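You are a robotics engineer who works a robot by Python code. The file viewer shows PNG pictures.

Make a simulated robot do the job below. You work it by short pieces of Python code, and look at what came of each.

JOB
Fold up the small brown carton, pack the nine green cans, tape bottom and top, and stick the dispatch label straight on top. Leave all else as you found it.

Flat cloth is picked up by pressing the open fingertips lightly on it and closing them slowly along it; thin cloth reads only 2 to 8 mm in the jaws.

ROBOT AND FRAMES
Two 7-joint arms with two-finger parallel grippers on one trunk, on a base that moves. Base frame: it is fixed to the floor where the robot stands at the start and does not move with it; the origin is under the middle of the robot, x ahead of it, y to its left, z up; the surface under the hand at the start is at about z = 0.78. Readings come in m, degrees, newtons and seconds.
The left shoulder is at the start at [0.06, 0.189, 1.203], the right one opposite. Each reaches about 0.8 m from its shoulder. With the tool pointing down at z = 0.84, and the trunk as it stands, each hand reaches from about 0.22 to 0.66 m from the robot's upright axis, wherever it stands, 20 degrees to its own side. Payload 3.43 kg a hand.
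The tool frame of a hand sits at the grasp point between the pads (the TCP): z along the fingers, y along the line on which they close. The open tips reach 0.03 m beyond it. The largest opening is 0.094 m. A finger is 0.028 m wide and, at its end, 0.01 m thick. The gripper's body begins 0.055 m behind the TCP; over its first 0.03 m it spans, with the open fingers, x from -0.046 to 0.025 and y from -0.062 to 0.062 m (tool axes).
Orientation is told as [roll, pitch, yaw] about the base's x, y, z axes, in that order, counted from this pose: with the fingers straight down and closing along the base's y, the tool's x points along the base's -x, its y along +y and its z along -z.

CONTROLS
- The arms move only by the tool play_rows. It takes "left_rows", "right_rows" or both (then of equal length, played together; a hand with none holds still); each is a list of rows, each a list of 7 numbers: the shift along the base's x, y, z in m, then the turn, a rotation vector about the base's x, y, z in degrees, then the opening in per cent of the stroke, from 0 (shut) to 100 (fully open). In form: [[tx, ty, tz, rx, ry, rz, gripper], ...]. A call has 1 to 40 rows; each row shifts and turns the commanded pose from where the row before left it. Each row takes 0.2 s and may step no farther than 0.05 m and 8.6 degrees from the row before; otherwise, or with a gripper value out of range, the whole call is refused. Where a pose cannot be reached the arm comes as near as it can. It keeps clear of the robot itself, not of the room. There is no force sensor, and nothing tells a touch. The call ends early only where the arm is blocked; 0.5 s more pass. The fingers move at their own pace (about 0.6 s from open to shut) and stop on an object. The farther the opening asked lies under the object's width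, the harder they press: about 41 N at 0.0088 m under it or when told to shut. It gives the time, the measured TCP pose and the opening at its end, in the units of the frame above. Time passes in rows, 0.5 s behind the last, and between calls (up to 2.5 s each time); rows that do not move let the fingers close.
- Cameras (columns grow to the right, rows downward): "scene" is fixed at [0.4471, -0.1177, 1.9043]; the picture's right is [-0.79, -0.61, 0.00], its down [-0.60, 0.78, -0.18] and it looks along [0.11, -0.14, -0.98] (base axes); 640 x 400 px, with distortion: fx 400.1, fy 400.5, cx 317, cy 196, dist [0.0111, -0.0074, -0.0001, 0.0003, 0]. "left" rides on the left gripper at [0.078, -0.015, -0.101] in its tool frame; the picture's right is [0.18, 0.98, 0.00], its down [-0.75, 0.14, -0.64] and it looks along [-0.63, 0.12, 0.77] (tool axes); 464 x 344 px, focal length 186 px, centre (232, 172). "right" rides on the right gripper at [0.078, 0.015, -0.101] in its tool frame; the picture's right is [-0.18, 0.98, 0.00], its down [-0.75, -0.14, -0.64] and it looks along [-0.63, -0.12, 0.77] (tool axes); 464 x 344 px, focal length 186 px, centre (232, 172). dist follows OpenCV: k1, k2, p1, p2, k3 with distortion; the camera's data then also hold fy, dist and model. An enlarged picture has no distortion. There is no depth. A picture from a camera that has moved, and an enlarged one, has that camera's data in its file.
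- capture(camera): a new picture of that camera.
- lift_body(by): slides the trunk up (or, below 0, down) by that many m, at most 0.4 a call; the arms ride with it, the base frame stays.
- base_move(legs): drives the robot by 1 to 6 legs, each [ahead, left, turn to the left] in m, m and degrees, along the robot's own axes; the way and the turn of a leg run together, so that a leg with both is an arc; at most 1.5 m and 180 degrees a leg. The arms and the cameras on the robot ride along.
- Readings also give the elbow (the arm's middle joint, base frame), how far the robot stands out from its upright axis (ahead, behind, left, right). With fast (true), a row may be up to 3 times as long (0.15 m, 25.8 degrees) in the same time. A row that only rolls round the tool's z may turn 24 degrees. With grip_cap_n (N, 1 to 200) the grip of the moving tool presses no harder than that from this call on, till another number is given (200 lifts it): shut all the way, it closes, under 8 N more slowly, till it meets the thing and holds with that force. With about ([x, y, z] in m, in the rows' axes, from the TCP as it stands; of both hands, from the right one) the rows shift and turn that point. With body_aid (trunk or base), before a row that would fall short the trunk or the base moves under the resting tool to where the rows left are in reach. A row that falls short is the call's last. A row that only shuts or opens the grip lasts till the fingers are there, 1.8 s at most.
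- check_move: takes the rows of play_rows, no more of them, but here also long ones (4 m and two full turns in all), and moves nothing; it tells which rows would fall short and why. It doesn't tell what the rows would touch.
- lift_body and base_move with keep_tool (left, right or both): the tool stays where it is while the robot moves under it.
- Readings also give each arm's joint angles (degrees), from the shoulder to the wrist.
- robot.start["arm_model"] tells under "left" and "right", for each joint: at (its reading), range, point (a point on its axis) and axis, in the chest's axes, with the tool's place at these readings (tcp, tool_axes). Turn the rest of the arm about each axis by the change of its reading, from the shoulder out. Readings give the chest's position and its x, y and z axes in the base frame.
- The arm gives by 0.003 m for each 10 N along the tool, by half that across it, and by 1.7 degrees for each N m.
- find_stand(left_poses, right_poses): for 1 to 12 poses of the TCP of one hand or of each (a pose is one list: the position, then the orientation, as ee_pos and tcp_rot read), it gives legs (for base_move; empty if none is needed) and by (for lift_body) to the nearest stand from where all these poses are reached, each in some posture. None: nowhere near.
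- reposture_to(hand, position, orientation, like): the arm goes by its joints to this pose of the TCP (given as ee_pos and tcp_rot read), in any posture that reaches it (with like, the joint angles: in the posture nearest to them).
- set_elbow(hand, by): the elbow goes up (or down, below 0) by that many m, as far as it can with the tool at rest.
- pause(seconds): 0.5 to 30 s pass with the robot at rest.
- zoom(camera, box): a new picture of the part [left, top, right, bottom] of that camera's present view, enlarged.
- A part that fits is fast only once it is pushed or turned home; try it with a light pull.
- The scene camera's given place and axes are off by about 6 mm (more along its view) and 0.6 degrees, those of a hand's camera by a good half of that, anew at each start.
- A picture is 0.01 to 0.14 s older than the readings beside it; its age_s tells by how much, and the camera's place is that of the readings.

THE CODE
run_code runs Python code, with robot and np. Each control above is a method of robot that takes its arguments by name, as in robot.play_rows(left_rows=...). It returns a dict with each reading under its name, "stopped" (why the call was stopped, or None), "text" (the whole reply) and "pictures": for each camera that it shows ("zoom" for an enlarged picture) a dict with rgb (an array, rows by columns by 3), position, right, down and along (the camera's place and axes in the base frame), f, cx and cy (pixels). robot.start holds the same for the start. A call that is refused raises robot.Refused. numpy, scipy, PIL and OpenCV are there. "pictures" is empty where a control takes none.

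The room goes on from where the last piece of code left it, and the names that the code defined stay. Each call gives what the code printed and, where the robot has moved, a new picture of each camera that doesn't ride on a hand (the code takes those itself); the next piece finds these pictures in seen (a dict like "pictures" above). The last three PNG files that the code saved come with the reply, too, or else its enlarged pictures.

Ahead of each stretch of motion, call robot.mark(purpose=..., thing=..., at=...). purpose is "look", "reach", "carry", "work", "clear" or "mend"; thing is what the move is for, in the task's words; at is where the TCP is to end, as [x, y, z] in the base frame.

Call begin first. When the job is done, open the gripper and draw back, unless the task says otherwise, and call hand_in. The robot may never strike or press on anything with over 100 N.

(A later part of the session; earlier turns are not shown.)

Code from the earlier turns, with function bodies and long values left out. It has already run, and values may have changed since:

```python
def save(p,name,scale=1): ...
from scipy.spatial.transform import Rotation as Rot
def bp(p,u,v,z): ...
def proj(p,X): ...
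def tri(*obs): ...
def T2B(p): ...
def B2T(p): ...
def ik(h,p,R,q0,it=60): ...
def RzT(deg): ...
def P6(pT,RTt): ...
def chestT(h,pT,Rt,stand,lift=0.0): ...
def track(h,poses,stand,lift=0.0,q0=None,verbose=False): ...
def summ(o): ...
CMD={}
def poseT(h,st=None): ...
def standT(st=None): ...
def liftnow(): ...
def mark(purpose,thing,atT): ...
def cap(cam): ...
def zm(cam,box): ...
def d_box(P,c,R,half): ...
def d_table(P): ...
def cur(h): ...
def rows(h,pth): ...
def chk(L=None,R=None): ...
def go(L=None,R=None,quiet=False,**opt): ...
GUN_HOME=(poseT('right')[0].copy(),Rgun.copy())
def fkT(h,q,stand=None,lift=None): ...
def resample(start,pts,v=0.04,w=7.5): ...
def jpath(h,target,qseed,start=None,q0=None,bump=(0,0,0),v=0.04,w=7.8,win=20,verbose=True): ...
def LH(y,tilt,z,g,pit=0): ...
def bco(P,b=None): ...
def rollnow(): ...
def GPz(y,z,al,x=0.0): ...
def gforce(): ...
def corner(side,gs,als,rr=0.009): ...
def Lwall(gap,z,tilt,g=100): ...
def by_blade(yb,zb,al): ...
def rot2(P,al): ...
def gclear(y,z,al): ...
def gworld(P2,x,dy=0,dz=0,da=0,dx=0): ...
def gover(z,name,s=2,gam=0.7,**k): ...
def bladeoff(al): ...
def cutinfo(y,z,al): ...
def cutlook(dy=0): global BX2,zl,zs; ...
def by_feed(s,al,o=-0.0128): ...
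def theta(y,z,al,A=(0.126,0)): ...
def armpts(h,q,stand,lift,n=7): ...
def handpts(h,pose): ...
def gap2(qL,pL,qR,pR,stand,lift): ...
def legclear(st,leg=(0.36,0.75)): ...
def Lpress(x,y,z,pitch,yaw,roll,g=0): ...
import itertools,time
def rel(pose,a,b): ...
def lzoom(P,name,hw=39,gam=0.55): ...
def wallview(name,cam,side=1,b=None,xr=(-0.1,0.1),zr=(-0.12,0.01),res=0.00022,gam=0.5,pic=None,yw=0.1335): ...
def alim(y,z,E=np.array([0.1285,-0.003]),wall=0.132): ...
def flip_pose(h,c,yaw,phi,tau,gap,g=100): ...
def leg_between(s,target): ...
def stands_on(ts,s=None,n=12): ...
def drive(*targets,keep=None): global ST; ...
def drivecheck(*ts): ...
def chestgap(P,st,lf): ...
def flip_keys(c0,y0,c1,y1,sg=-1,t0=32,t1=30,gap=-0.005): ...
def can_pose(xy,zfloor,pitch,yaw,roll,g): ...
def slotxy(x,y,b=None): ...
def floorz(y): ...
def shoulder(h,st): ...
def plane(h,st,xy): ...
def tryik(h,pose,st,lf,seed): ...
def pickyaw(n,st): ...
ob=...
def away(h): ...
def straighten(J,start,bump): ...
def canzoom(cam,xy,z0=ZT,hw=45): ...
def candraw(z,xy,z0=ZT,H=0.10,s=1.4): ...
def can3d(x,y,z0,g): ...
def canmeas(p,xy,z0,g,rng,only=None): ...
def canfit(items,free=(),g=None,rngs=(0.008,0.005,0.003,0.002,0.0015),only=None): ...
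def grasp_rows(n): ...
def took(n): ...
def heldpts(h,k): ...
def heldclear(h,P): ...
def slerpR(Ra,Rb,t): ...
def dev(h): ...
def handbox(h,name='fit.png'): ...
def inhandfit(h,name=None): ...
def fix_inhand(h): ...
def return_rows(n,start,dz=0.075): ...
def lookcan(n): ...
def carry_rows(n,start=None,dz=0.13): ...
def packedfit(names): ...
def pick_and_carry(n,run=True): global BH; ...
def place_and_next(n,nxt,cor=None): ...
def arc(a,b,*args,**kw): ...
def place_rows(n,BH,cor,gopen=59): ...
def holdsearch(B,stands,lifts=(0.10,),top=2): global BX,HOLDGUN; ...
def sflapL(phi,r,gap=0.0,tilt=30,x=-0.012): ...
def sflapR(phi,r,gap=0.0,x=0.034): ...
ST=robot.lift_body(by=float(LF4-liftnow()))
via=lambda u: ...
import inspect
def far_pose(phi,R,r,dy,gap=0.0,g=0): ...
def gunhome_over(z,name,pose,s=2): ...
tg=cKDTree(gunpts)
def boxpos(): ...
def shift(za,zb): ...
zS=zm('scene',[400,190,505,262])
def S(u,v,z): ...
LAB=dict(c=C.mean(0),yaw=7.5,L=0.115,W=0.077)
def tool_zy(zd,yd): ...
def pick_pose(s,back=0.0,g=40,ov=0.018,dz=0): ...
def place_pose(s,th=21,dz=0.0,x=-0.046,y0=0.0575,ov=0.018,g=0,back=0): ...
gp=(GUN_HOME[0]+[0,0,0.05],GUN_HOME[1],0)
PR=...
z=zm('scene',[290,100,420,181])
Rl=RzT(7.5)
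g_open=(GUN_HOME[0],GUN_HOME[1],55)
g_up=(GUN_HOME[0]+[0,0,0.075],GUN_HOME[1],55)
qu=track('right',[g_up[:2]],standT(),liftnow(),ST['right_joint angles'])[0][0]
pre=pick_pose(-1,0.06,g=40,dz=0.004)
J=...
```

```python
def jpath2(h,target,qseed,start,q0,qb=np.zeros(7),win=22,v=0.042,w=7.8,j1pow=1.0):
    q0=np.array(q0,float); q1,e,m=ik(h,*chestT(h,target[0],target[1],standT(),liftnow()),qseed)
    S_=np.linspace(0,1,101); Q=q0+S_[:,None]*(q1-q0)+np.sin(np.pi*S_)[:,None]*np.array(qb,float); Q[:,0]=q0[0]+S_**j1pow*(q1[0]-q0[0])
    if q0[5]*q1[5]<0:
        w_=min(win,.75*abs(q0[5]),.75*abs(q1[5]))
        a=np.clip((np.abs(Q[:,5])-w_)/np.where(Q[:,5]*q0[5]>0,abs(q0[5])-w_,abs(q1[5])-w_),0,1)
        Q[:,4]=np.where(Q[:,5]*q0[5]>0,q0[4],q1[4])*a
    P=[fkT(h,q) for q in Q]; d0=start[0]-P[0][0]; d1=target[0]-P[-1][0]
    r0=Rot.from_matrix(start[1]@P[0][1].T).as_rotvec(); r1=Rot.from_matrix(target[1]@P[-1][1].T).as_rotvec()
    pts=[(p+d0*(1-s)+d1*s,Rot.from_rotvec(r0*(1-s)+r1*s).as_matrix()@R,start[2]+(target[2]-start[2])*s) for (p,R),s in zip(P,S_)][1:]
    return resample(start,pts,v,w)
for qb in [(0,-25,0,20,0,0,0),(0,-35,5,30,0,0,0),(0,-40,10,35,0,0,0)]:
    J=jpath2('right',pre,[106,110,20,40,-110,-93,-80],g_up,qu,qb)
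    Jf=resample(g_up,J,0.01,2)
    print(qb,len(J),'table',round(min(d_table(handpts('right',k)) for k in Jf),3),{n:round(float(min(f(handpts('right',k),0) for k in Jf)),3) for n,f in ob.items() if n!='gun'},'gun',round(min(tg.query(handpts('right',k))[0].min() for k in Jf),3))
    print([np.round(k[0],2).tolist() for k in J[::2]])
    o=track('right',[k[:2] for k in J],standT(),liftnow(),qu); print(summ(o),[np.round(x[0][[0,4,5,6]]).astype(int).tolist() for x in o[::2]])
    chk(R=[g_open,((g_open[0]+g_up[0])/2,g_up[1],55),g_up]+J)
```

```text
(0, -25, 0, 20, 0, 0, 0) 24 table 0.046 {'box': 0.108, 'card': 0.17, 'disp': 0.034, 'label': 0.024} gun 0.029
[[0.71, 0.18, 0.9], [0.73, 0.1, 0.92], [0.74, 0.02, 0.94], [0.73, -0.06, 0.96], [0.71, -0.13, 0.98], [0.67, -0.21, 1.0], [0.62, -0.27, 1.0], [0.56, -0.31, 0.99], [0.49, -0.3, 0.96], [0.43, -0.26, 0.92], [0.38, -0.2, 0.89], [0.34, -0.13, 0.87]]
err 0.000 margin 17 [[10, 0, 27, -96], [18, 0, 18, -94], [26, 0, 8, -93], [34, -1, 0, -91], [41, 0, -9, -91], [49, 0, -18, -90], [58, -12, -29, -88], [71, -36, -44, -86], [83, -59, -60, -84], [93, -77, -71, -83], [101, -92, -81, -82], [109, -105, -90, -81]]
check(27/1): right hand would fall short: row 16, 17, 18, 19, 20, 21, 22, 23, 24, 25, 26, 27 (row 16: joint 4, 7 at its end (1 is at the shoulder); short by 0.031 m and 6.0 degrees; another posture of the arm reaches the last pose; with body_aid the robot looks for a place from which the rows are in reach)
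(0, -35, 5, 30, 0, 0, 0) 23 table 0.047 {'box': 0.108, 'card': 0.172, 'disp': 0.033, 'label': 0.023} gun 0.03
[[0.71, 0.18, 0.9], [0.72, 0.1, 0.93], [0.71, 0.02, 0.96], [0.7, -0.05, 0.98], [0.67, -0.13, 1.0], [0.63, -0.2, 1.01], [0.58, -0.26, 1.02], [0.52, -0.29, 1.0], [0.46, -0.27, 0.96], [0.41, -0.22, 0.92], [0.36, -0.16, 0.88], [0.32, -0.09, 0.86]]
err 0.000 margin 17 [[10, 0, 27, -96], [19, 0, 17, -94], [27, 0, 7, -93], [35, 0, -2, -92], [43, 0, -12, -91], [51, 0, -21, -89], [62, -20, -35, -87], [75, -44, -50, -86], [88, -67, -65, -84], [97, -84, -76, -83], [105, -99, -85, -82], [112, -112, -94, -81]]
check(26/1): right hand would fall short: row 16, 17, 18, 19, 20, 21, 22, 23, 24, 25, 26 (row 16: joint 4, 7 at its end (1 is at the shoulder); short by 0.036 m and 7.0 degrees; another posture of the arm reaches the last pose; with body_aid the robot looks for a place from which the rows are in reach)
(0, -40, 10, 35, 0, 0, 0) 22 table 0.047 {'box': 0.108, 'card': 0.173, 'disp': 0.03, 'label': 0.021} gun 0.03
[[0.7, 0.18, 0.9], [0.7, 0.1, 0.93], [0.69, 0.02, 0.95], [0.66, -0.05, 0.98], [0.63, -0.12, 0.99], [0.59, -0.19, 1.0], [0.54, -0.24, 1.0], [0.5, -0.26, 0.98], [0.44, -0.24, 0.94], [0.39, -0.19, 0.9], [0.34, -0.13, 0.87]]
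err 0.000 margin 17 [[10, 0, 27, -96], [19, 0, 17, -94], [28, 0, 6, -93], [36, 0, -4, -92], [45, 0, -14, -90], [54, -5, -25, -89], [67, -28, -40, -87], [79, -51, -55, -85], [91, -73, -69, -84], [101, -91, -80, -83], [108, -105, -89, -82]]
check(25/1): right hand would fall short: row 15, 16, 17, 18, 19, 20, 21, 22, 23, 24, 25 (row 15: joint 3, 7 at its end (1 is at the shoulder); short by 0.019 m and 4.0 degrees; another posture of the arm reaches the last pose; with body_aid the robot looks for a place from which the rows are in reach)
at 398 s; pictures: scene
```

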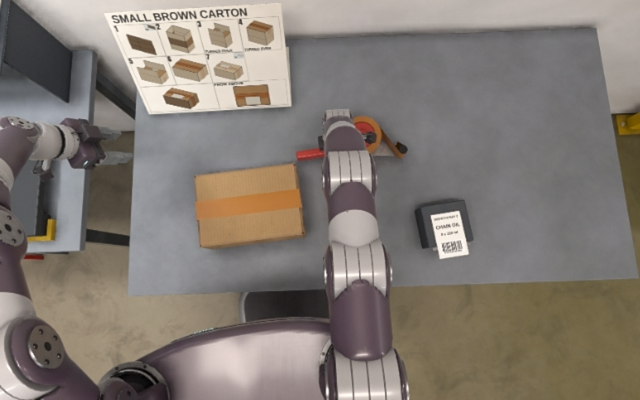

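```python
def jpath3(h,target,qseed,start,q0,qb=np.zeros(7),s6=0.6,s5=0.4,v=0.042,w=7.8,j1pow=1.0):
    q0=np.array(q0,float); q1,e,m=ik(h,*chestT(h,target[0],target[1],standT(),liftnow()),qseed)
    S_=np.linspace(0,1,101); Q=q0+S_[:,None]*(q1-q0)+np.sin(np.pi*S_)[:,None]*np.array(qb,float); Q[:,0]=q0[0]+S_**j1pow*(q1[0]-q0[0])
    Q[:,5]=q0[5]+(q1[5]-q0[5])*np.sin(np.pi/2*np.clip(S_/s6,0,1))
    u=np.clip((S_-s5)/(1-s5),0,1); Q[:,4]=q0[4]+(q1[4]-q0[4])*u
    P=[fkT(h,q) for q in Q]; d0=start[0]-P[0][0]; d1=target[0]-P[-1][0]
    r0=Rot.from_matrix(start[1]@P[0][1].T).as_rotvec(); r1=Rot.from_matrix(target[1]@P[-1][1].T).as_rotvec()
    pts=[(p+d0*(1-s)+d1*s,Rot.from_rotvec(r0*(1-s)+r1*s).as_matrix()@R,start[2]+(target[2]-start[2])*s) for (p,R),s in zip(P,S_)][1:]
    return resample(start,pts,v,w)
JJ={}
for qb,s6,s5 in [((0,-25,10,35,0,0,0),1.0,0.35),((0,-25,10,40,0,0,0),0.9,0.35),((0,-20,10,45,0,0,0),0.8,0.35),((0,-20,10,45,0,0,0),0.8,0.42)]:
    J=jpath3('right',pre,[106,110,20,40,-110,-93,-80],g_up,qu,qb,s6,s5); JJ[(s6,s5)]=J
    Jf=resample(g_up,J,0.01,2)
    print(qb,s6,s5,len(J),'table',round(min(d_table(handpts('right',k)) for k in Jf),3),{n:round(float(min(f(handpts('right',k),0) for k in Jf)),3) for n,f in ob.items() if n!='gun'},'gun',round(min(tg.query(handpts('right',k))[0].min() for k in Jf),3))
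    print([np.round(k[0],2).tolist() for k in J[::2]])
    chk(R=[g_open,((g_open[0]+g_up[0])/2,g_up[1],55),g_up]+J)
```

```text
(0, -25, 10, 35, 0, 0, 0) 1.0 0.35 20 table 0.045 {'box': 0.107, 'card': 0.172, 'disp': 0.022, 'label': 0.008} gun 0.017
[[0.7, 0.18, 0.89], [0.69, 0.1, 0.89], [0.67, 0.02, 0.89], [0.64, -0.05, 0.91], [0.61, -0.12, 0.92], [0.58, -0.15, 0.94], [0.54, -0.17, 0.95], [0.48, -0.17, 0.95], [0.41, -0.15, 0.92], [0.35, -0.11, 0.88]]
check(23/1): every row is in reach
(0, -25, 10, 40, 0, 0, 0) 0.9 0.35 20 table 0.044 {'box': 0.107, 'card': 0.173, 'disp': 0.023, 'label': 0.01} gun 0.015
[[0.7, 0.18, 0.89], [0.69, 0.1, 0.88], [0.66, 0.02, 0.89], [0.63, -0.05, 0.9], [0.6, -0.1, 0.92], [0.57, -0.13, 0.95], [0.54, -0.14, 0.96], [0.48, -0.15, 0.96], [0.41, -0.14, 0.93], [0.35, -0.11, 0.88]]
check(23/1): every row is in reach
(0, -20, 10, 45, 0, 0, 0) 0.8 0.35 19 table 0.041 {'box': 0.105, 'card': 0.173, 'disp': -0.001, 'label': 0.004} gun 0.007
[[0.69, 0.18, 0.88], [0.67, 0.1, 0.86], [0.63, 0.03, 0.86], [0.59, -0.04, 0.88], [0.56, -0.07, 0.9], [0.54, -0.09, 0.92], [0.51, -0.1, 0.94], [0.46, -0.11, 0.94], [0.39, -0.11, 0.91], [0.32, -0.09, 0.86]]
check(22/1): right hand would fall short: row 9, 10, 11 (row 9: joint 3 at its end (1 is at the shoulder); short by 0.009 m and 2.0 degrees; another posture of the arm reaches the last pose; with body_aid the robot looks for a place from which the rows are in reach)
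(0, -20, 10, 45, 0, 0, 0) 0.8 0.42 20 table 0.042 {'box': 0.105, 'card': 0.173, 'disp': -0.01, 'label': 0.004} gun 0.007
[[0.69, 0.18, 0.88], [0.67, 0.1, 0.86], [0.64, 0.03, 0.86], [0.59, -0.03, 0.88], [0.55, -0.09, 0.89], [0.53, -0.11, 0.91], [0.51, -0.12, 0.93], [0.48, -0.13, 0.94], [0.42, -0.13, 0.92], [0.36, -0.1, 0.88]]
check(23/1): right hand would fall short: row 10, 11 (row 10: joint 3 at its end (1 is at the shoulder); short by 0.039 m and 8.0 degrees; another posture of the arm reaches the last pose; with body_aid the robot looks for a place from which the rows are in reach)
at 398 s; pictures: scene
```

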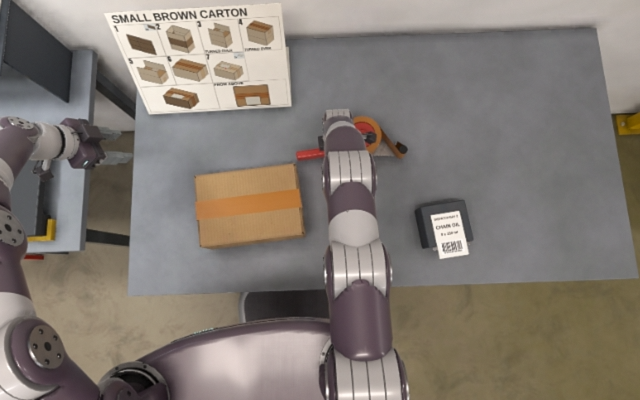

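```python
pre=pick_pose(-1,0.07,g=40,dz=0.004)
for qb,s6,s5 in [((0,-38,10,35,0,0,0),1.0,0.35),((0,-42,10,38,0,0,0),1.0,0.38),((0,-35,5,30,0,0,0),1.0,0.38),((0,-45,10,45,0,0,0),0.9,0.35)]:
    J=jpath3('right',pre,[106,110,20,40,-110,-93,-80],g_up,qu,qb,s6,s5); JJ[qb]=J
    Jf=resample(g_up,J,0.01,2)
    print(qb,s6,s5,len(J),'table',round(min(d_table(handpts('right',k)) for k in Jf),3),{n:round(float(min(f(handpts('right',k),0) for k in Jf)),3) for n,f in ob.items() if n!='gun'},'gun',round(min(tg.query(handpts('right',k))[0].min() for k in Jf),3))
    print([np.round(k[0],2).tolist() for k in J[::2]])
    chk(R=[g_open,((g_open[0]+g_up[0])/2,g_up[1],55),g_up]+J+[pick_pose(-1,0.035),pick_pose(-1,0.0)])
```

```text
(0, -38, 10, 35, 0, 0, 0) 1.0 0.35 23 table 0.047 {'box': 0.108, 'card': 0.171, 'disp': 0.045, 'label': 0.029} gun 0.029
[[0.71, 0.18, 0.9], [0.73, 0.1, 0.93], [0.73, 0.03, 0.96], [0.71, -0.05, 0.99], [0.69, -0.12, 1.02], [0.65, -0.18, 1.05], [0.6, -0.22, 1.07], [0.53, -0.23, 1.05], [0.46, -0.22, 1.01], [0.4, -0.19, 0.96], [0.35, -0.14, 0.91], [0.31, -0.09, 0.86]]
check(28/1): right hand would fall short: row 13 (row 13: joint 4 at its end (1 is at the shoulder); short by 0.041 m and 6.0 degrees; another posture of the arm reaches the last pose; with body_aid the robot looks for a place from which the rows are in reach)
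(0, -42, 10, 38, 0, 0, 0) 1.0 0.38 24 table 0.047 {'box': 0.108, 'card': 0.171, 'disp': 0.049, 'label': 0.031} gun 0.03
[[0.71, 0.18, 0.9], [0.73, 0.11, 0.94], [0.73, 0.03, 0.97], [0.72, -0.04, 1.0], [0.69, -0.11, 1.04], [0.65, -0.18, 1.07], [0.61, -0.22, 1.09], [0.55, -0.24, 1.09], [0.48, -0.23, 1.04], [0.42, -0.21, 0.99], [0.37, -0.17, 0.94], [0.33, -0.12, 0.89]]
check(29/1): right hand would fall short: row 13, 14, 15, 16, 17, 18, 19, 20, 21, 22, 23, 24, 25, 26, 27 (row 13: joint 3, 4 at its end (1 is at the shoulder); short by 0.039 m and 6.0 degrees; another posture of the arm reaches the last pose; with body_aid the robot looks for a place from which the rows are in reach)
(0, -35, 5, 30, 0, 0, 0) 1.0 0.38 25 table 0.047 {'box': 0.107, 'card': 0.169, 'disp': 0.048, 'label': 0.031} gun 0.03
[[0.72, 0.18, 0.9], [0.74, 0.11, 0.93], [0.76, 0.03, 0.97], [0.75, -0.04, 1.0], [0.73, -0.12, 1.04], [0.7, -0.19, 1.07], [0.65, -0.24, 1.1], [0.59, -0.27, 1.1], [0.51, -0.26, 1.06], [0.45, -0.24, 1.01], [0.4, -0.2, 0.96], [0.35, -0.15, 0.91], [0.31, -0.09, 0.86]]
check(30/1): right hand would fall short: row 13 (row 13: joint 4 at its end (1 is at the shoulder); short by 0.032 m and 5.0 degrees; another posture of the arm reaches the last pose; with body_aid the robot looks for a place from which the rows are in reach)
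(0, -45, 10, 45, 0, 0, 0) 0.9 0.35 24 table 0.047 {'box': 0.108, 'card': 0.171, 'disp': 0.051, 'label': 0.033} gun 0.03
[[0.71, 0.18, 0.91], [0.73, 0.11, 0.94], [0.73, 0.04, 0.97], [0.71, -0.03, 1.01], [0.68, -0.1, 1.05], [0.64, -0.16, 1.09], [0.6, -0.19, 1.11], [0.54, -0.21, 1.11], [0.48, -0.21, 1.06], [0.42, -0.19, 1.0], [0.37, -0.16, 0.95], [0.33, -0.12, 0.89]]
check(29/1): right hand would fall short: row 12, 13, 14, 15, 16, 17, 18, 19, 20, 21, 22 (row 12: joint 3 at its end (1 is at the shoulder); short by 0.037 m and 6.0 degrees; another posture of the arm reaches the last pose; with body_aid the robot looks for a place from which the rows are in reach)
at 398 s; pictures: scene
```

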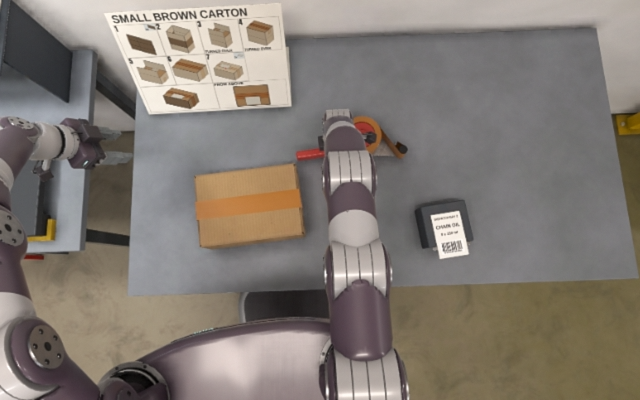

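```python
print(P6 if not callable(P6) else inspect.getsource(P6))
for up,dz,back in [(0.10,0.06,0.06),(0.11,0.09,0.06),(0.13,0.09,0.06),(0.13,0.12,0.05)]:
    a_=(GUN_HOME[0]+[0,0,up],GUN_HOME[1],55); qa=track('right',[a_[:2]],standT(),liftnow(),ST['right_joint angles'])[0][0]
    b_=pick_pose(-1,back,g=55,dz=dz); qb_,e,m=ik('right',*chestT('right',b_[0],b_[1],standT(),liftnow()),[106,90,20,60,-110,-93,-80])
    Pj=[(*fkT('right',qa+s*(qb_-qa)),55) for s in np.linspace(0,1,41)]
    D=b_[0]-a_[0]; dl=max(np.linalg.norm(np.cross(k[0]-a_[0],D))/np.linalg.norm(D) for k in Pj)
    print(up,dz,back,qa.round(),qb_.round(),'off line %.3f'%dl,'zmin %.3f'%min(k[0][2] for k in Pj),'table',round(min(d_table(handpts('right',k)) for k in Pj),3),{n:round(float(min(f(handpts('right',k),0) for k in Pj)),3) for n,f in ob.items() if n!='gun'},'gun',round(min(tg.query(handpts('right',k))[0].min() for k in Pj),3))
```

```text
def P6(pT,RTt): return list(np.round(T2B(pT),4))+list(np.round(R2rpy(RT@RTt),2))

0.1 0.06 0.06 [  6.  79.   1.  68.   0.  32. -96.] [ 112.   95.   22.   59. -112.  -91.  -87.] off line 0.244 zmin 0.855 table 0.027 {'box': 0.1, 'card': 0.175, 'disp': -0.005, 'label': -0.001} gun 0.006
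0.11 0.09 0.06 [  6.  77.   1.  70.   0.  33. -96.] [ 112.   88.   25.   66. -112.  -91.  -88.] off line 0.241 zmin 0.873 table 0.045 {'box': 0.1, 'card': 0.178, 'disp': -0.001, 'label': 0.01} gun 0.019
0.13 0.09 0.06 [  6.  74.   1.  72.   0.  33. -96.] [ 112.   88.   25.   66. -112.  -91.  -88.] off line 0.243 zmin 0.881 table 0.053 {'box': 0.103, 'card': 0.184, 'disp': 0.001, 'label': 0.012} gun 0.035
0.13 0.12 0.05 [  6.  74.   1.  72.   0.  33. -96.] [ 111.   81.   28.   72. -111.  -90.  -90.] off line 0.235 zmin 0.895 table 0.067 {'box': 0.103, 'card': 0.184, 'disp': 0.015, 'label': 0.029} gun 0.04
at 398 s; pictures: none, as the robot has not moved
```

```python
def chk_ok(R):
    t=robot.check_move(right_rows=rows('right',R))['text']; return t.startswith('every row'),t
g_up=(GUN_HOME[0]+[0,0,0.09],GUN_HOME[1],55); qu=track('right',[g_up[:2]],standT(),liftnow(),ST['right_joint angles'])[0][0]
head=[g_open,((g_open[0]+g_up[0])/2,g_up[1],55),g_up]
pre=pick_pose(-1,0.06,g=40,dz=0.003); CAND=[]
for j2,j4,s6,s5 in itertools.product((-22,-27),(30,35,40),(0.9,1.0),(0.3,0.35)):
    J=jpath3('right',pre,[106,110,20,40,-110,-93,-80],g_up,qu,(0,j2,10,j4,0,0,0),s6,s5,v=0.044,w=8.2)
    n=len(J); J=[(k[0]+np.array([-0.035*np.sin(np.pi*np.clip(((i+1)/n-0.6)/0.4,0,1)),0,0.03*np.sin(np.pi*np.clip(((i+1)/n-0.45)/0.55,0,1))]),k[1],k[2]) for i,k in enumerate(J)]
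    J=resample(g_up,J,0.046,8.2); Jf=resample(g_up,J,0.012,2.5); H=[handpts('right',k) for k in Jf]
    c=[round(float(min(ob[n](h_,0) for h_ in H)),3) for n in ('disp','label')]+[round(float(min(tg.query(h_)[0].min() for h_ in H)),3)]
    ok,t=chk_ok(head+J); print(j2,j4,s6,s5,len(J),c,ok); CAND.append(((j2,j4,s6,s5),J,c,ok))
```

```text
-22 30 0.9 0.3 19 [0.047, 0.029, 0.024] True
-22 30 0.9 0.35 19 [0.047, 0.029, 0.024] True
-22 30 1.0 0.3 18 [0.045, 0.028, 0.024] True
-22 30 1.0 0.35 18 [0.045, 0.028, 0.025] True
-22 35 0.9 0.3 18 [0.045, 0.028, 0.023] True
-22 35 0.9 0.35 18 [0.045, 0.028, 0.023] True
-22 35 1.0 0.3 17 [0.03, 0.027, 0.025] True
-22 35 1.0 0.35 18 [0.024, 0.027, 0.024] True
-22 40 0.9 0.3 18 [0.026, 0.026, 0.024] True
-22 40 0.9 0.35 18 [0.021, 0.026, 0.024] False
-22 40 1.0 0.3 17 [0.007, 0.025, 0.024] True
-22 40 1.0 0.35 18 [-0.001, 0.021, 0.023] True
-27 30 0.9 0.3 20 [0.051, 0.033, 0.037] False
-27 30 0.9 0.35 21 [0.052, 0.033, 0.037] True
-27 30 1.0 0.3 19 [0.051, 0.033, 0.037] True
-27 30 1.0 0.35 19 [0.051, 0.033, 0.037] True
-27 35 0.9 0.3 19 [0.05, 0.032, 0.034] True
-27 35 0.9 0.35 19 [0.05, 0.032, 0.034] True
-27 35 1.0 0.3 18 [0.05, 0.032, 0.034] True
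-27 35 1.0 0.35 19 [0.05, 0.032, 0.034] True
-27 40 0.9 0.3 18 [0.049, 0.031, 0.032] True
-27 40 0.9 0.35 19 [0.049, 0.031, 0.032] True
-27 40 1.0 0.3 18 [0.048, 0.03, 0.033] True
-27 40 1.0 0.35 18 [0.042, 0.03, 0.033] True
at 398 s; pictures: scene
```

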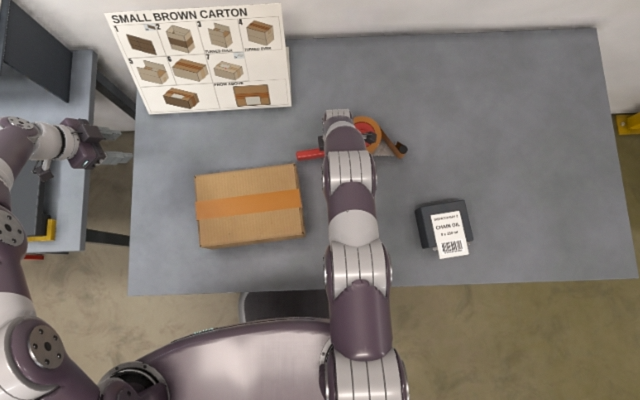

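```python
J=[c for c in CAND if c[0]==(-27,35,1.0,0.3)][0][1]
mark('clear','tape gun',g_up[0])
go(R=head[:1],quiet=True)
mark('reach','dispatch label',pre[0])
go(R=head[1:]+J)
pr=cap('right'); save(pr,'r1.png',2)
zS2=zm('scene',[400,190,530,310]); save(zS2,'s1.png',1.6)
zL=zm('left',[70,150,170,225]); save(zL,'l0.png',2)
```

```text
t 403.8 stopped None stand [0.1248 0.3843 7.2   ] lift 0.105
L [0.6553 0.724  1.0411] dev mm [-0.8 -1.7  0.2] deg [ 0.1  0.  -0. ] w 0.0517 q [  18   49   36   49   34   49 -110]
R [ 0.3253 -0.0937  0.861 ] dev mm [ 1.5 -2.6  1. ] deg [-0.1  0.4  0.3] w 0.0376 q [ 112  117    6   47 -113  -94  -80]
at 404 s; pictures: scene, r1.png, s1.png, l0.png
```

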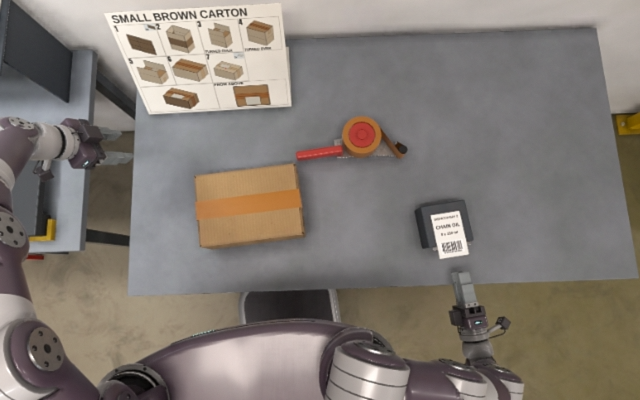

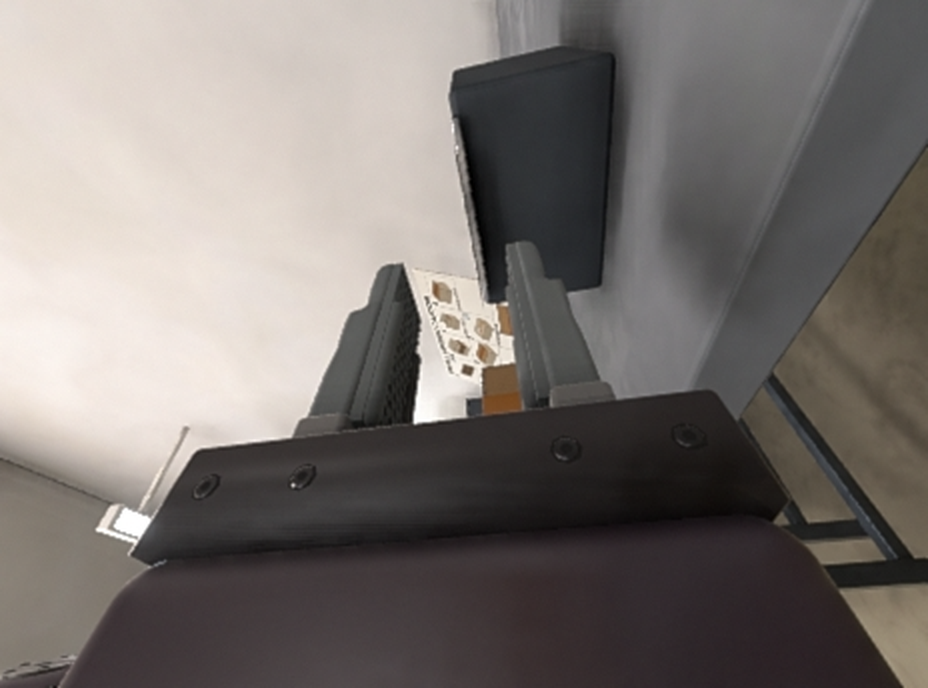

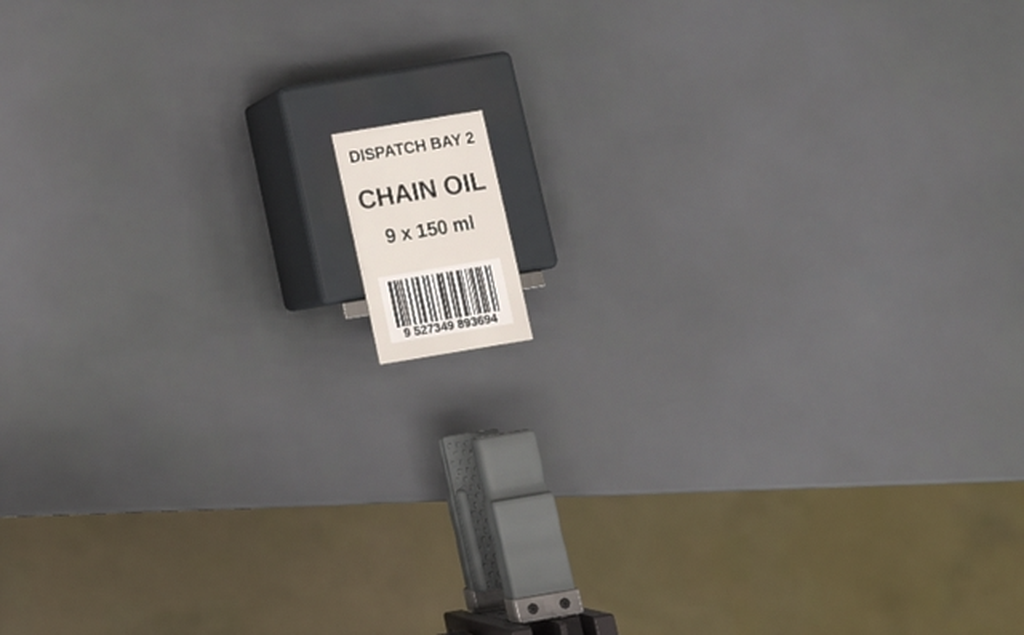

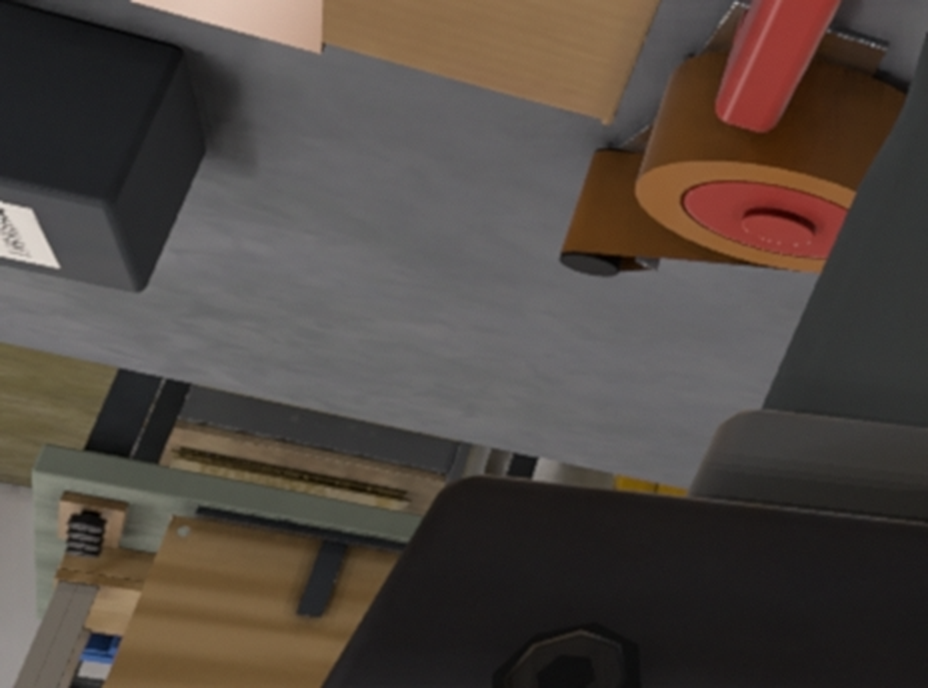

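```python
zR=zm('right',[170,45,310,160]); save(zR,'r2.png',2.5)
zR1=zm('right',[205,50,255,87]); save(zR1,'r3.png',2)
zR2=zm('right',[215,118,265,155]); save(zR2,'r4.png',2)
print(zR['rgb'].shape, B2T(zR['position']))
```

```text
(344, 464, 3) [ 0.2413 -0.1813  0.8466]
at 404 s; pictures: r2.png, r3.png, r4.png
```

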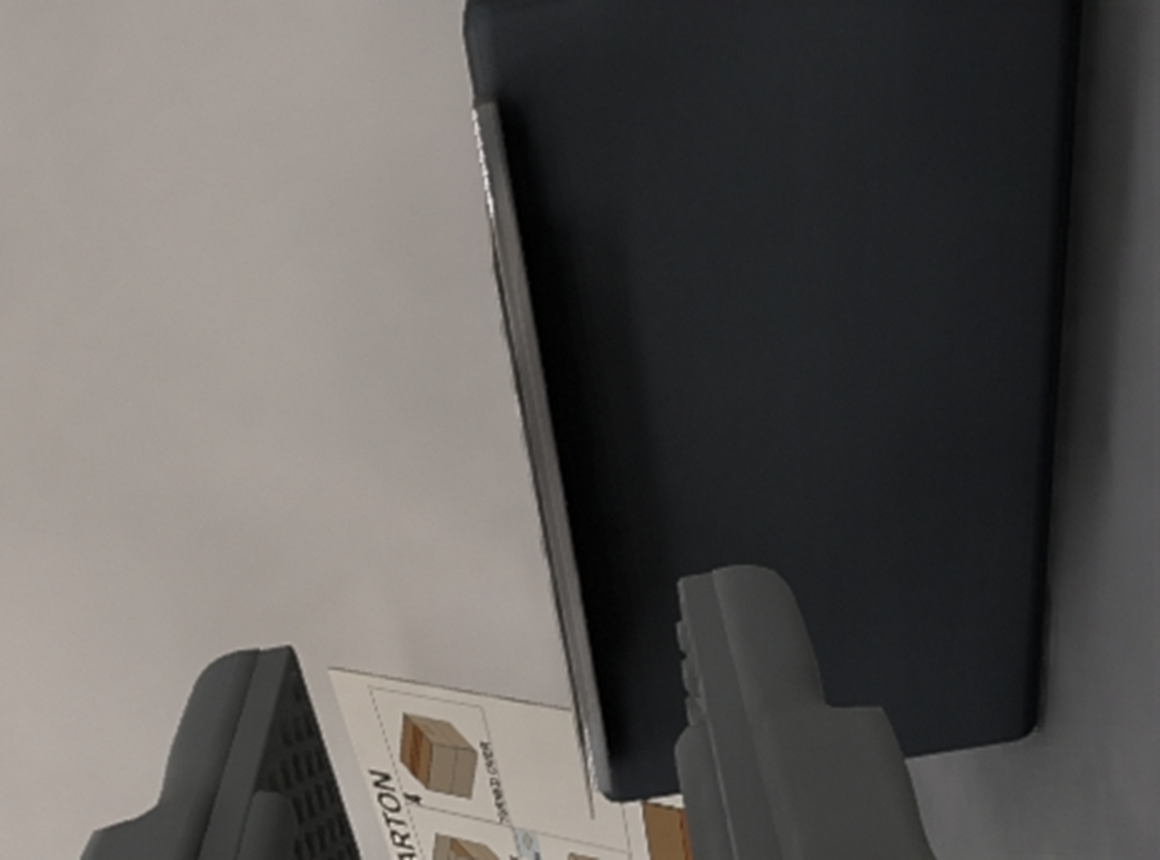

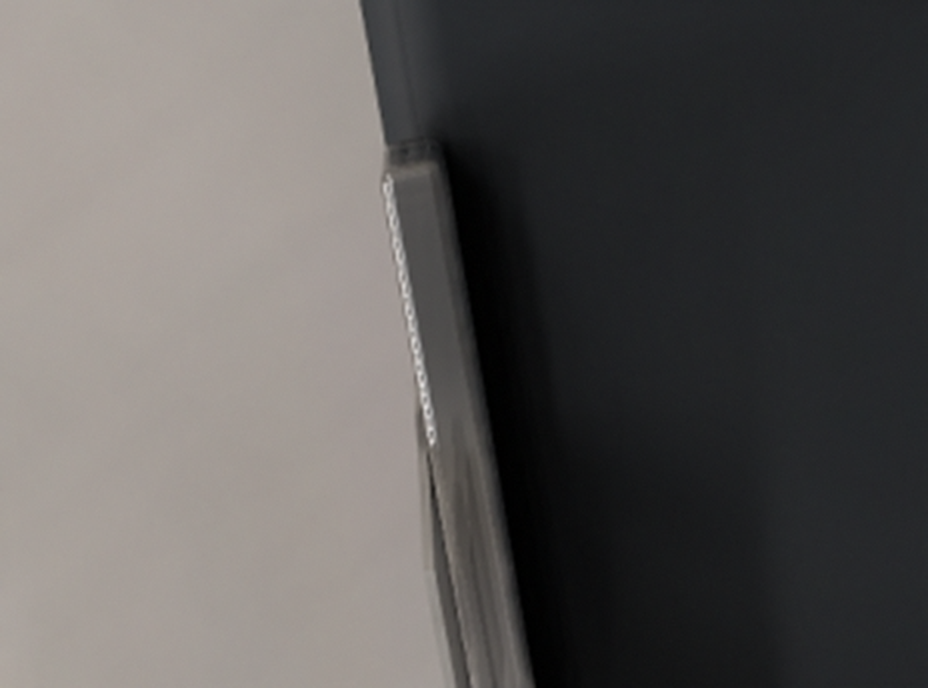

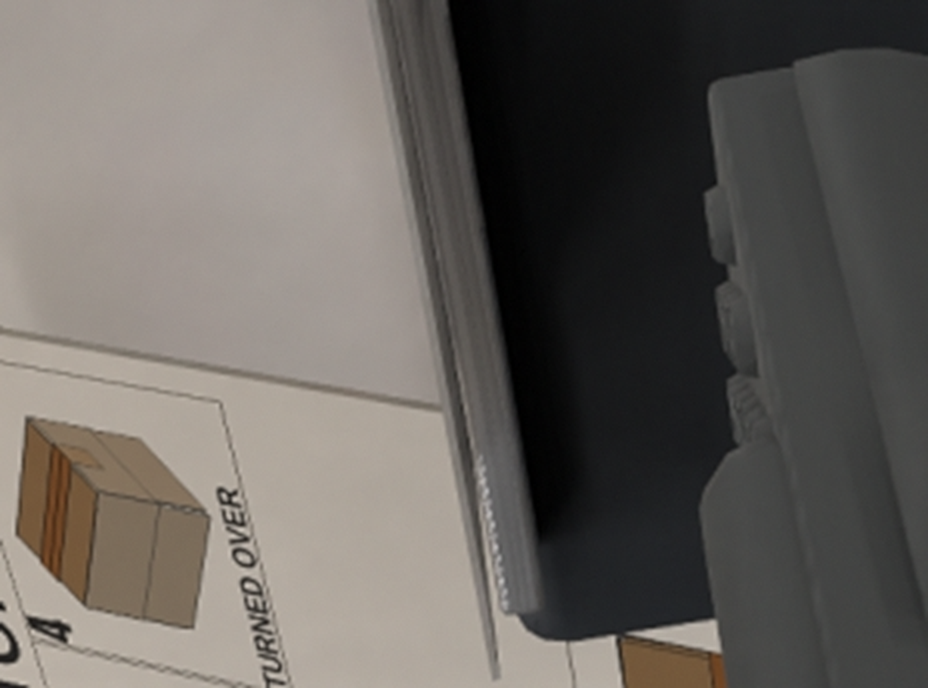

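```python
def T3b(*obs):
    X,e=tri(*obs); return B2T(X),e
A,eA=T3b((zS,820/2,706/2),(zR1,429/2,566/2)); B,eB=T3b((zS,502/2,759/2),(zR2,496/2,680/2))
Pr,e1=T3b((zS,845/2,597/2),(zR1,386/2,178/2)); Pl,e2=T3b((zS,431/2,665/2),(zR2,506/2,612/2))
print(A.round(4),eA,B.round(4),eB,'\n',Pr.round(4),e1,Pl.round(4),e2)
p,R=poseT('right')
for nm,X in (('A',A),('B',B),('Pr',Pr),('Pl',Pl)): print(nm,np.round((X-p)@R,4))
# finger tips seen in the right camera (check of camera mount)
w=ST['right_gripper_width']
for s_,uv in ((-1,(292,645)),(1,(678,580))):
    print(s_,proj(zR,T2B(p+R@np.array([0.011,s_*w/2,0.03])))[0]*2.5,proj(zR,T2B(p+R@np.array([0.014,s_*w/2,0.03])))[0]*2.5,uv)
# finger tip in the scene picture
print(np.round((B2T(bp(zS2,507/1.6,431/1.6,p[2]+w/2+0.007))-p)@R,4))
```

```text
[ 0.4005 -0.1197  0.8561] [0.0002, 0.0002] [ 0.3903 -0.0442  0.856 ] [0.0003, 0.0003] 
 [ 0.4258 -0.1279  0.8562] [0.0003, 0.0003] [ 0.4127 -0.0293  0.8559] [0.0004, 0.0004]
A [0.036  0.0044 0.071 ]
B [-0.0402  0.0045  0.0712]
Pr [0.0476 0.0042 0.095 ]
Pl [-0.0519  0.0044  0.0954]
-1 [307.4677 679.5604] [299.0567 653.2686] (292, 645)
1 [677.5313 616.9838] [674.0863 588.9396] (678, 580)
[ 0.0029 -0.026   0.0315]
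at 404 s; pictures: none, as the robot has not moved
```

```python
pc,Rc=CMD['right']
grab=(pc+R@np.array([-0.003,0.0044,0.058]),Rc,22)
mid=(pc+R@np.array([-0.003,0.0044,0.032]),Rc,28)
print(round(d_table(handpts('right',grab)),3)); chk(R=[mid,grab])
mark('reach','dispatch label',grab[0])
go(R=[mid,((mid[0]+2*grab[0])/3,Rc,22),grab])
zR=zm('right',[180,80,290,162]); save(zR,'r2.png',2.5)
zS2=zm('scene',[400,190,510,280]); save(zS2,'s1.png',1.6)
p,R=poseT('right'); print([np.round((X-p)@R,4) for X in (A,B,Pr,Pl)])
```

```text
0.018
check(2/1): every row is in reach
t 404.8 stopped None stand [0.1248 0.3843 7.2   ] lift 0.098
L [0.6555 0.724  1.0411] dev mm [-0.5 -1.8  0.2] deg [ 0.1  0.  -0. ] w 0.0517 q [  18   48   36   50   34   50 -110]
R [ 0.3818 -0.0814  0.8545] dev mm [ 0.9 -1.2 -0.7] deg [ 0.1 -0.1  0.2] w 0.0204 q [ 103  114    8   53 -104  -91  -85]
[array([ 0.0404, -0.0016,  0.0134]), array([-0.0358, -0.0015,  0.0134]), array([ 0.0519, -0.0017,  0.0374]), array([-0.0475, -0.0013,  0.0377])]
at 405 s; pictures: scene, r2.png, s1.png
```

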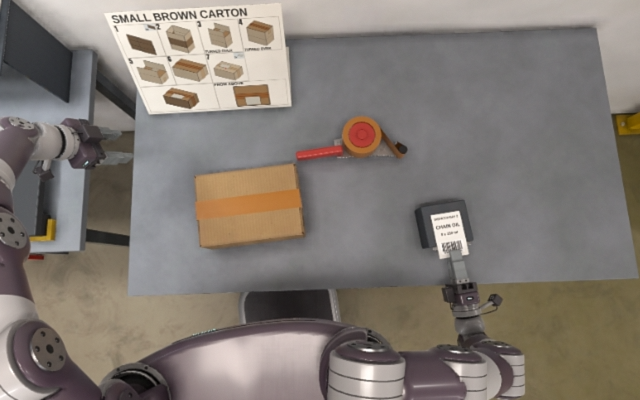

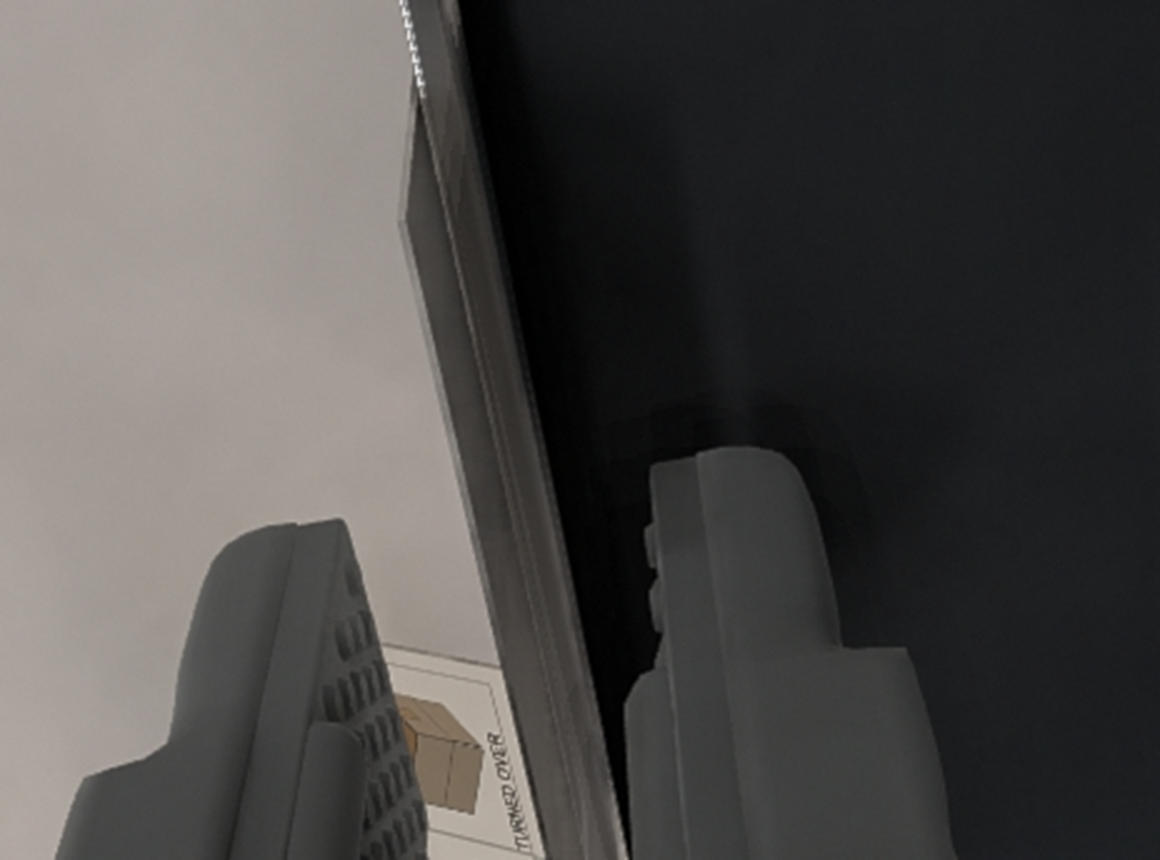

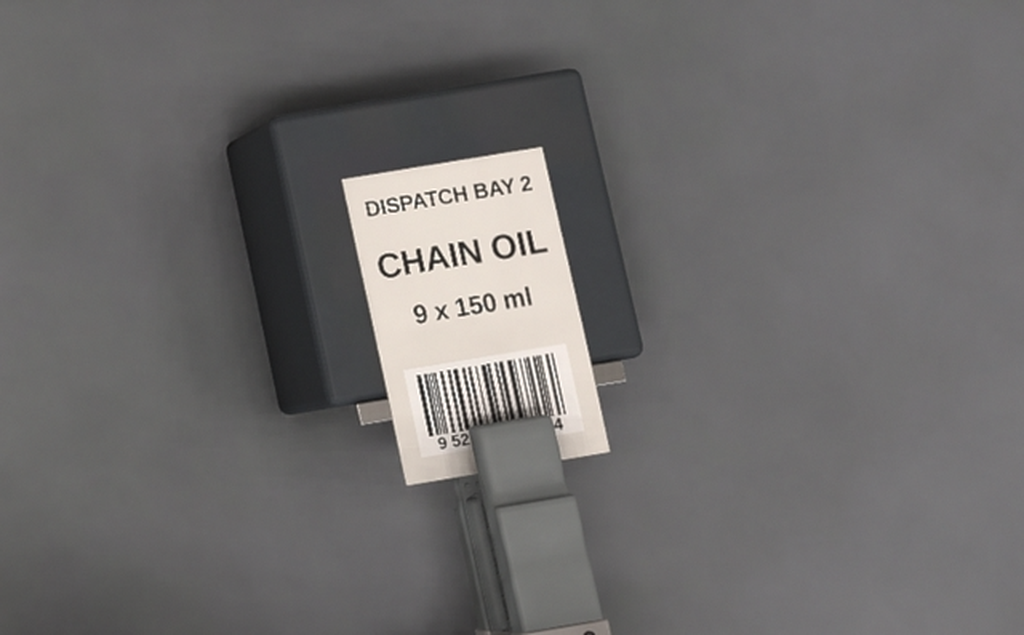

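```python
g1_=(grab[0]+[0,0,0.0015],Rc,0)
go(R=[g1_,g1_,g1_],quiet=True); print(ST['right_gripper_width'])
zA=zm('scene',[400,190,510,280])
e=Rc[:,2]
mark('work','dispatch label',g1_[0]-e*0.03+[0,0,0.012])
go(R=[(g1_[0]-e*0.004+[0,0,0.002],Rc,0),(g1_[0]-e*0.011+[0,0,0.005],Rc,0)])
zR=zm('right',[150,10,330,172]); save(zR,'r2.png',2.5)
zS2=zm('scene',[400,190,510,280]); save(zS2,'s1.png',1.6)
```

```text
0.0001
t 406.2 stopped None stand [0.1249 0.3843 7.2   ] lift 0.100
L [0.6551 0.724  1.0412] dev mm [-0.9 -1.7  0.3] deg [ 0.1  0.  -0. ] w 0.0517 q [  18   48   36   50   34   50 -110]
R [ 0.3711 -0.0822  0.8619] dev mm [ 1.1 -0.6  0.2] deg [0.1 0.1 0.2] w 0.0002 q [ 105  112    9   55 -105  -91  -86]
at 406 s; pictures: scene, r2.png, s1.png
```

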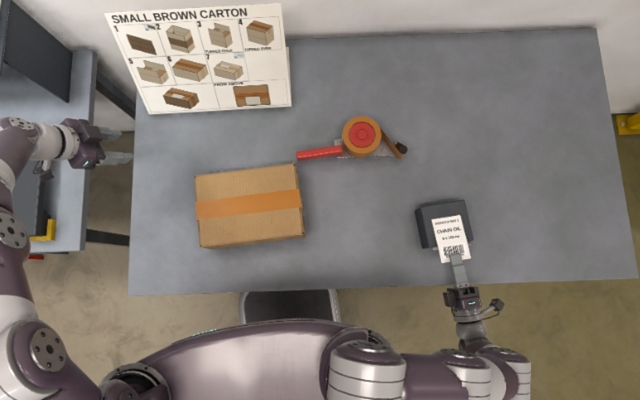

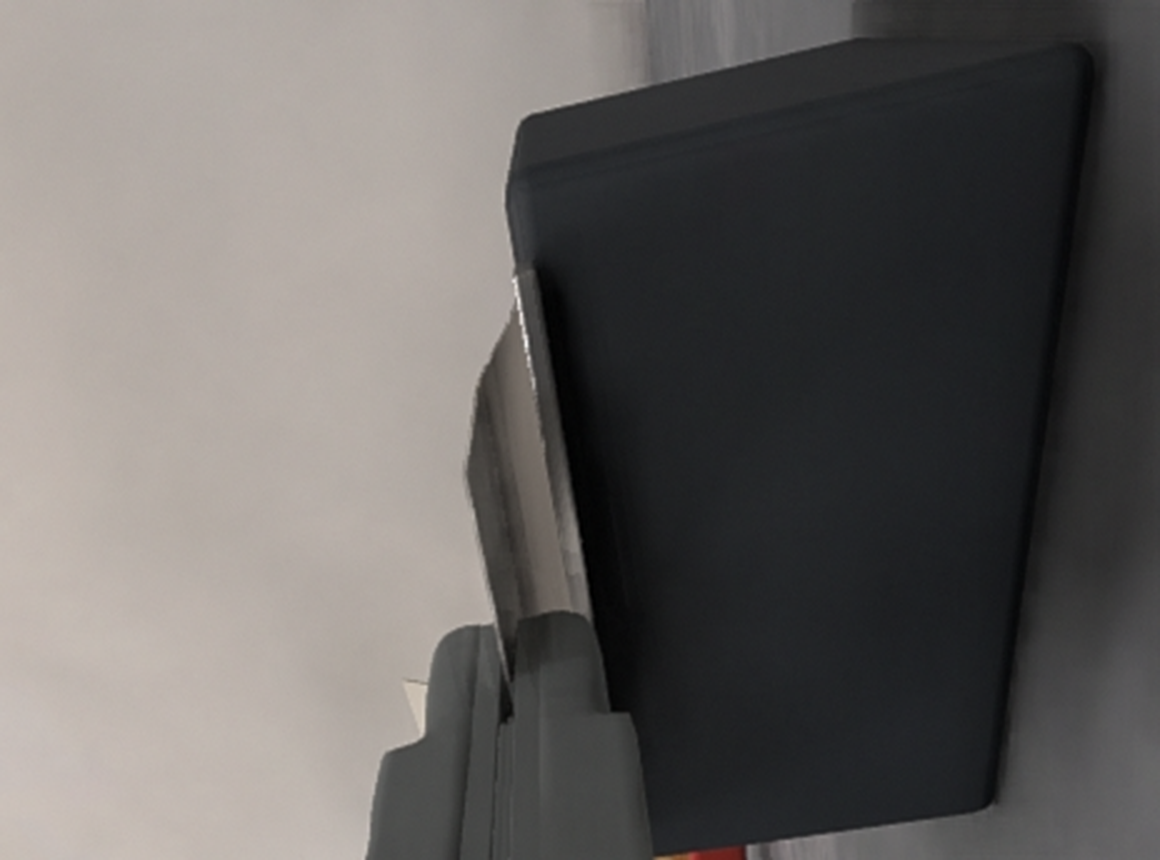

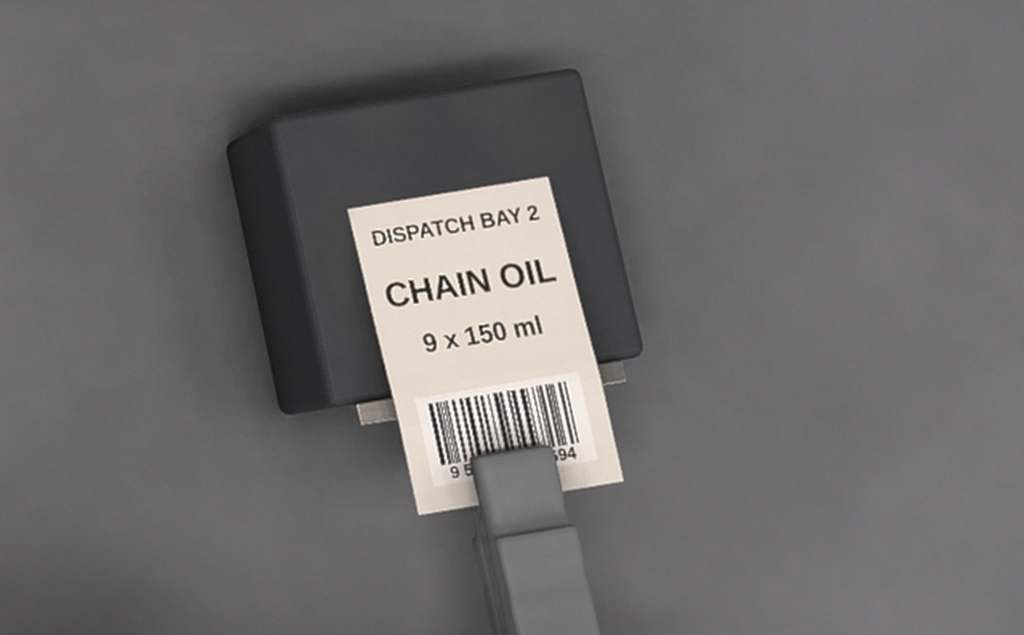

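```python
a=cur('right')
up=(a[0]-e*0.004+[0,0.012,0.085],Rc,0)
mark('carry','dispatch label',up[0])
go(R=[(a[0]-e*0.006+[0,0,0.02],Rc,0),(a[0]-e*0.008+[0,0.003,0.05],Rc,0),up])
pr=cap('right'); save(pr,'r1.png',2)
zS2=zm('scene',[400,190,520,280]); save(zS2,'s1.png',1.6)
save(cap('left'),'l1.png',2)
zL=zm('left',[30,165,110,225]); save(zL,'l0.png',2)
```

```text
t 407.3 stopped None stand [0.1248 0.3843 7.2   ] lift 0.099
L [0.6555 0.7243 1.0408] dev mm [-0.6 -1.5 -0.1] deg [ 0.   0.1 -0. ] w 0.0517 q [  18   48   36   50   34   50 -110]
R [ 0.3664 -0.0714  0.9506] dev mm [ 0.5 -1.3  3.9] deg [ 0.1  0.4 -0.1] w 0.0001 q [ 106   89   19   78 -106  -88  -95]
at 407 s; pictures: scene, s1.png, l1.png, l0.png
```

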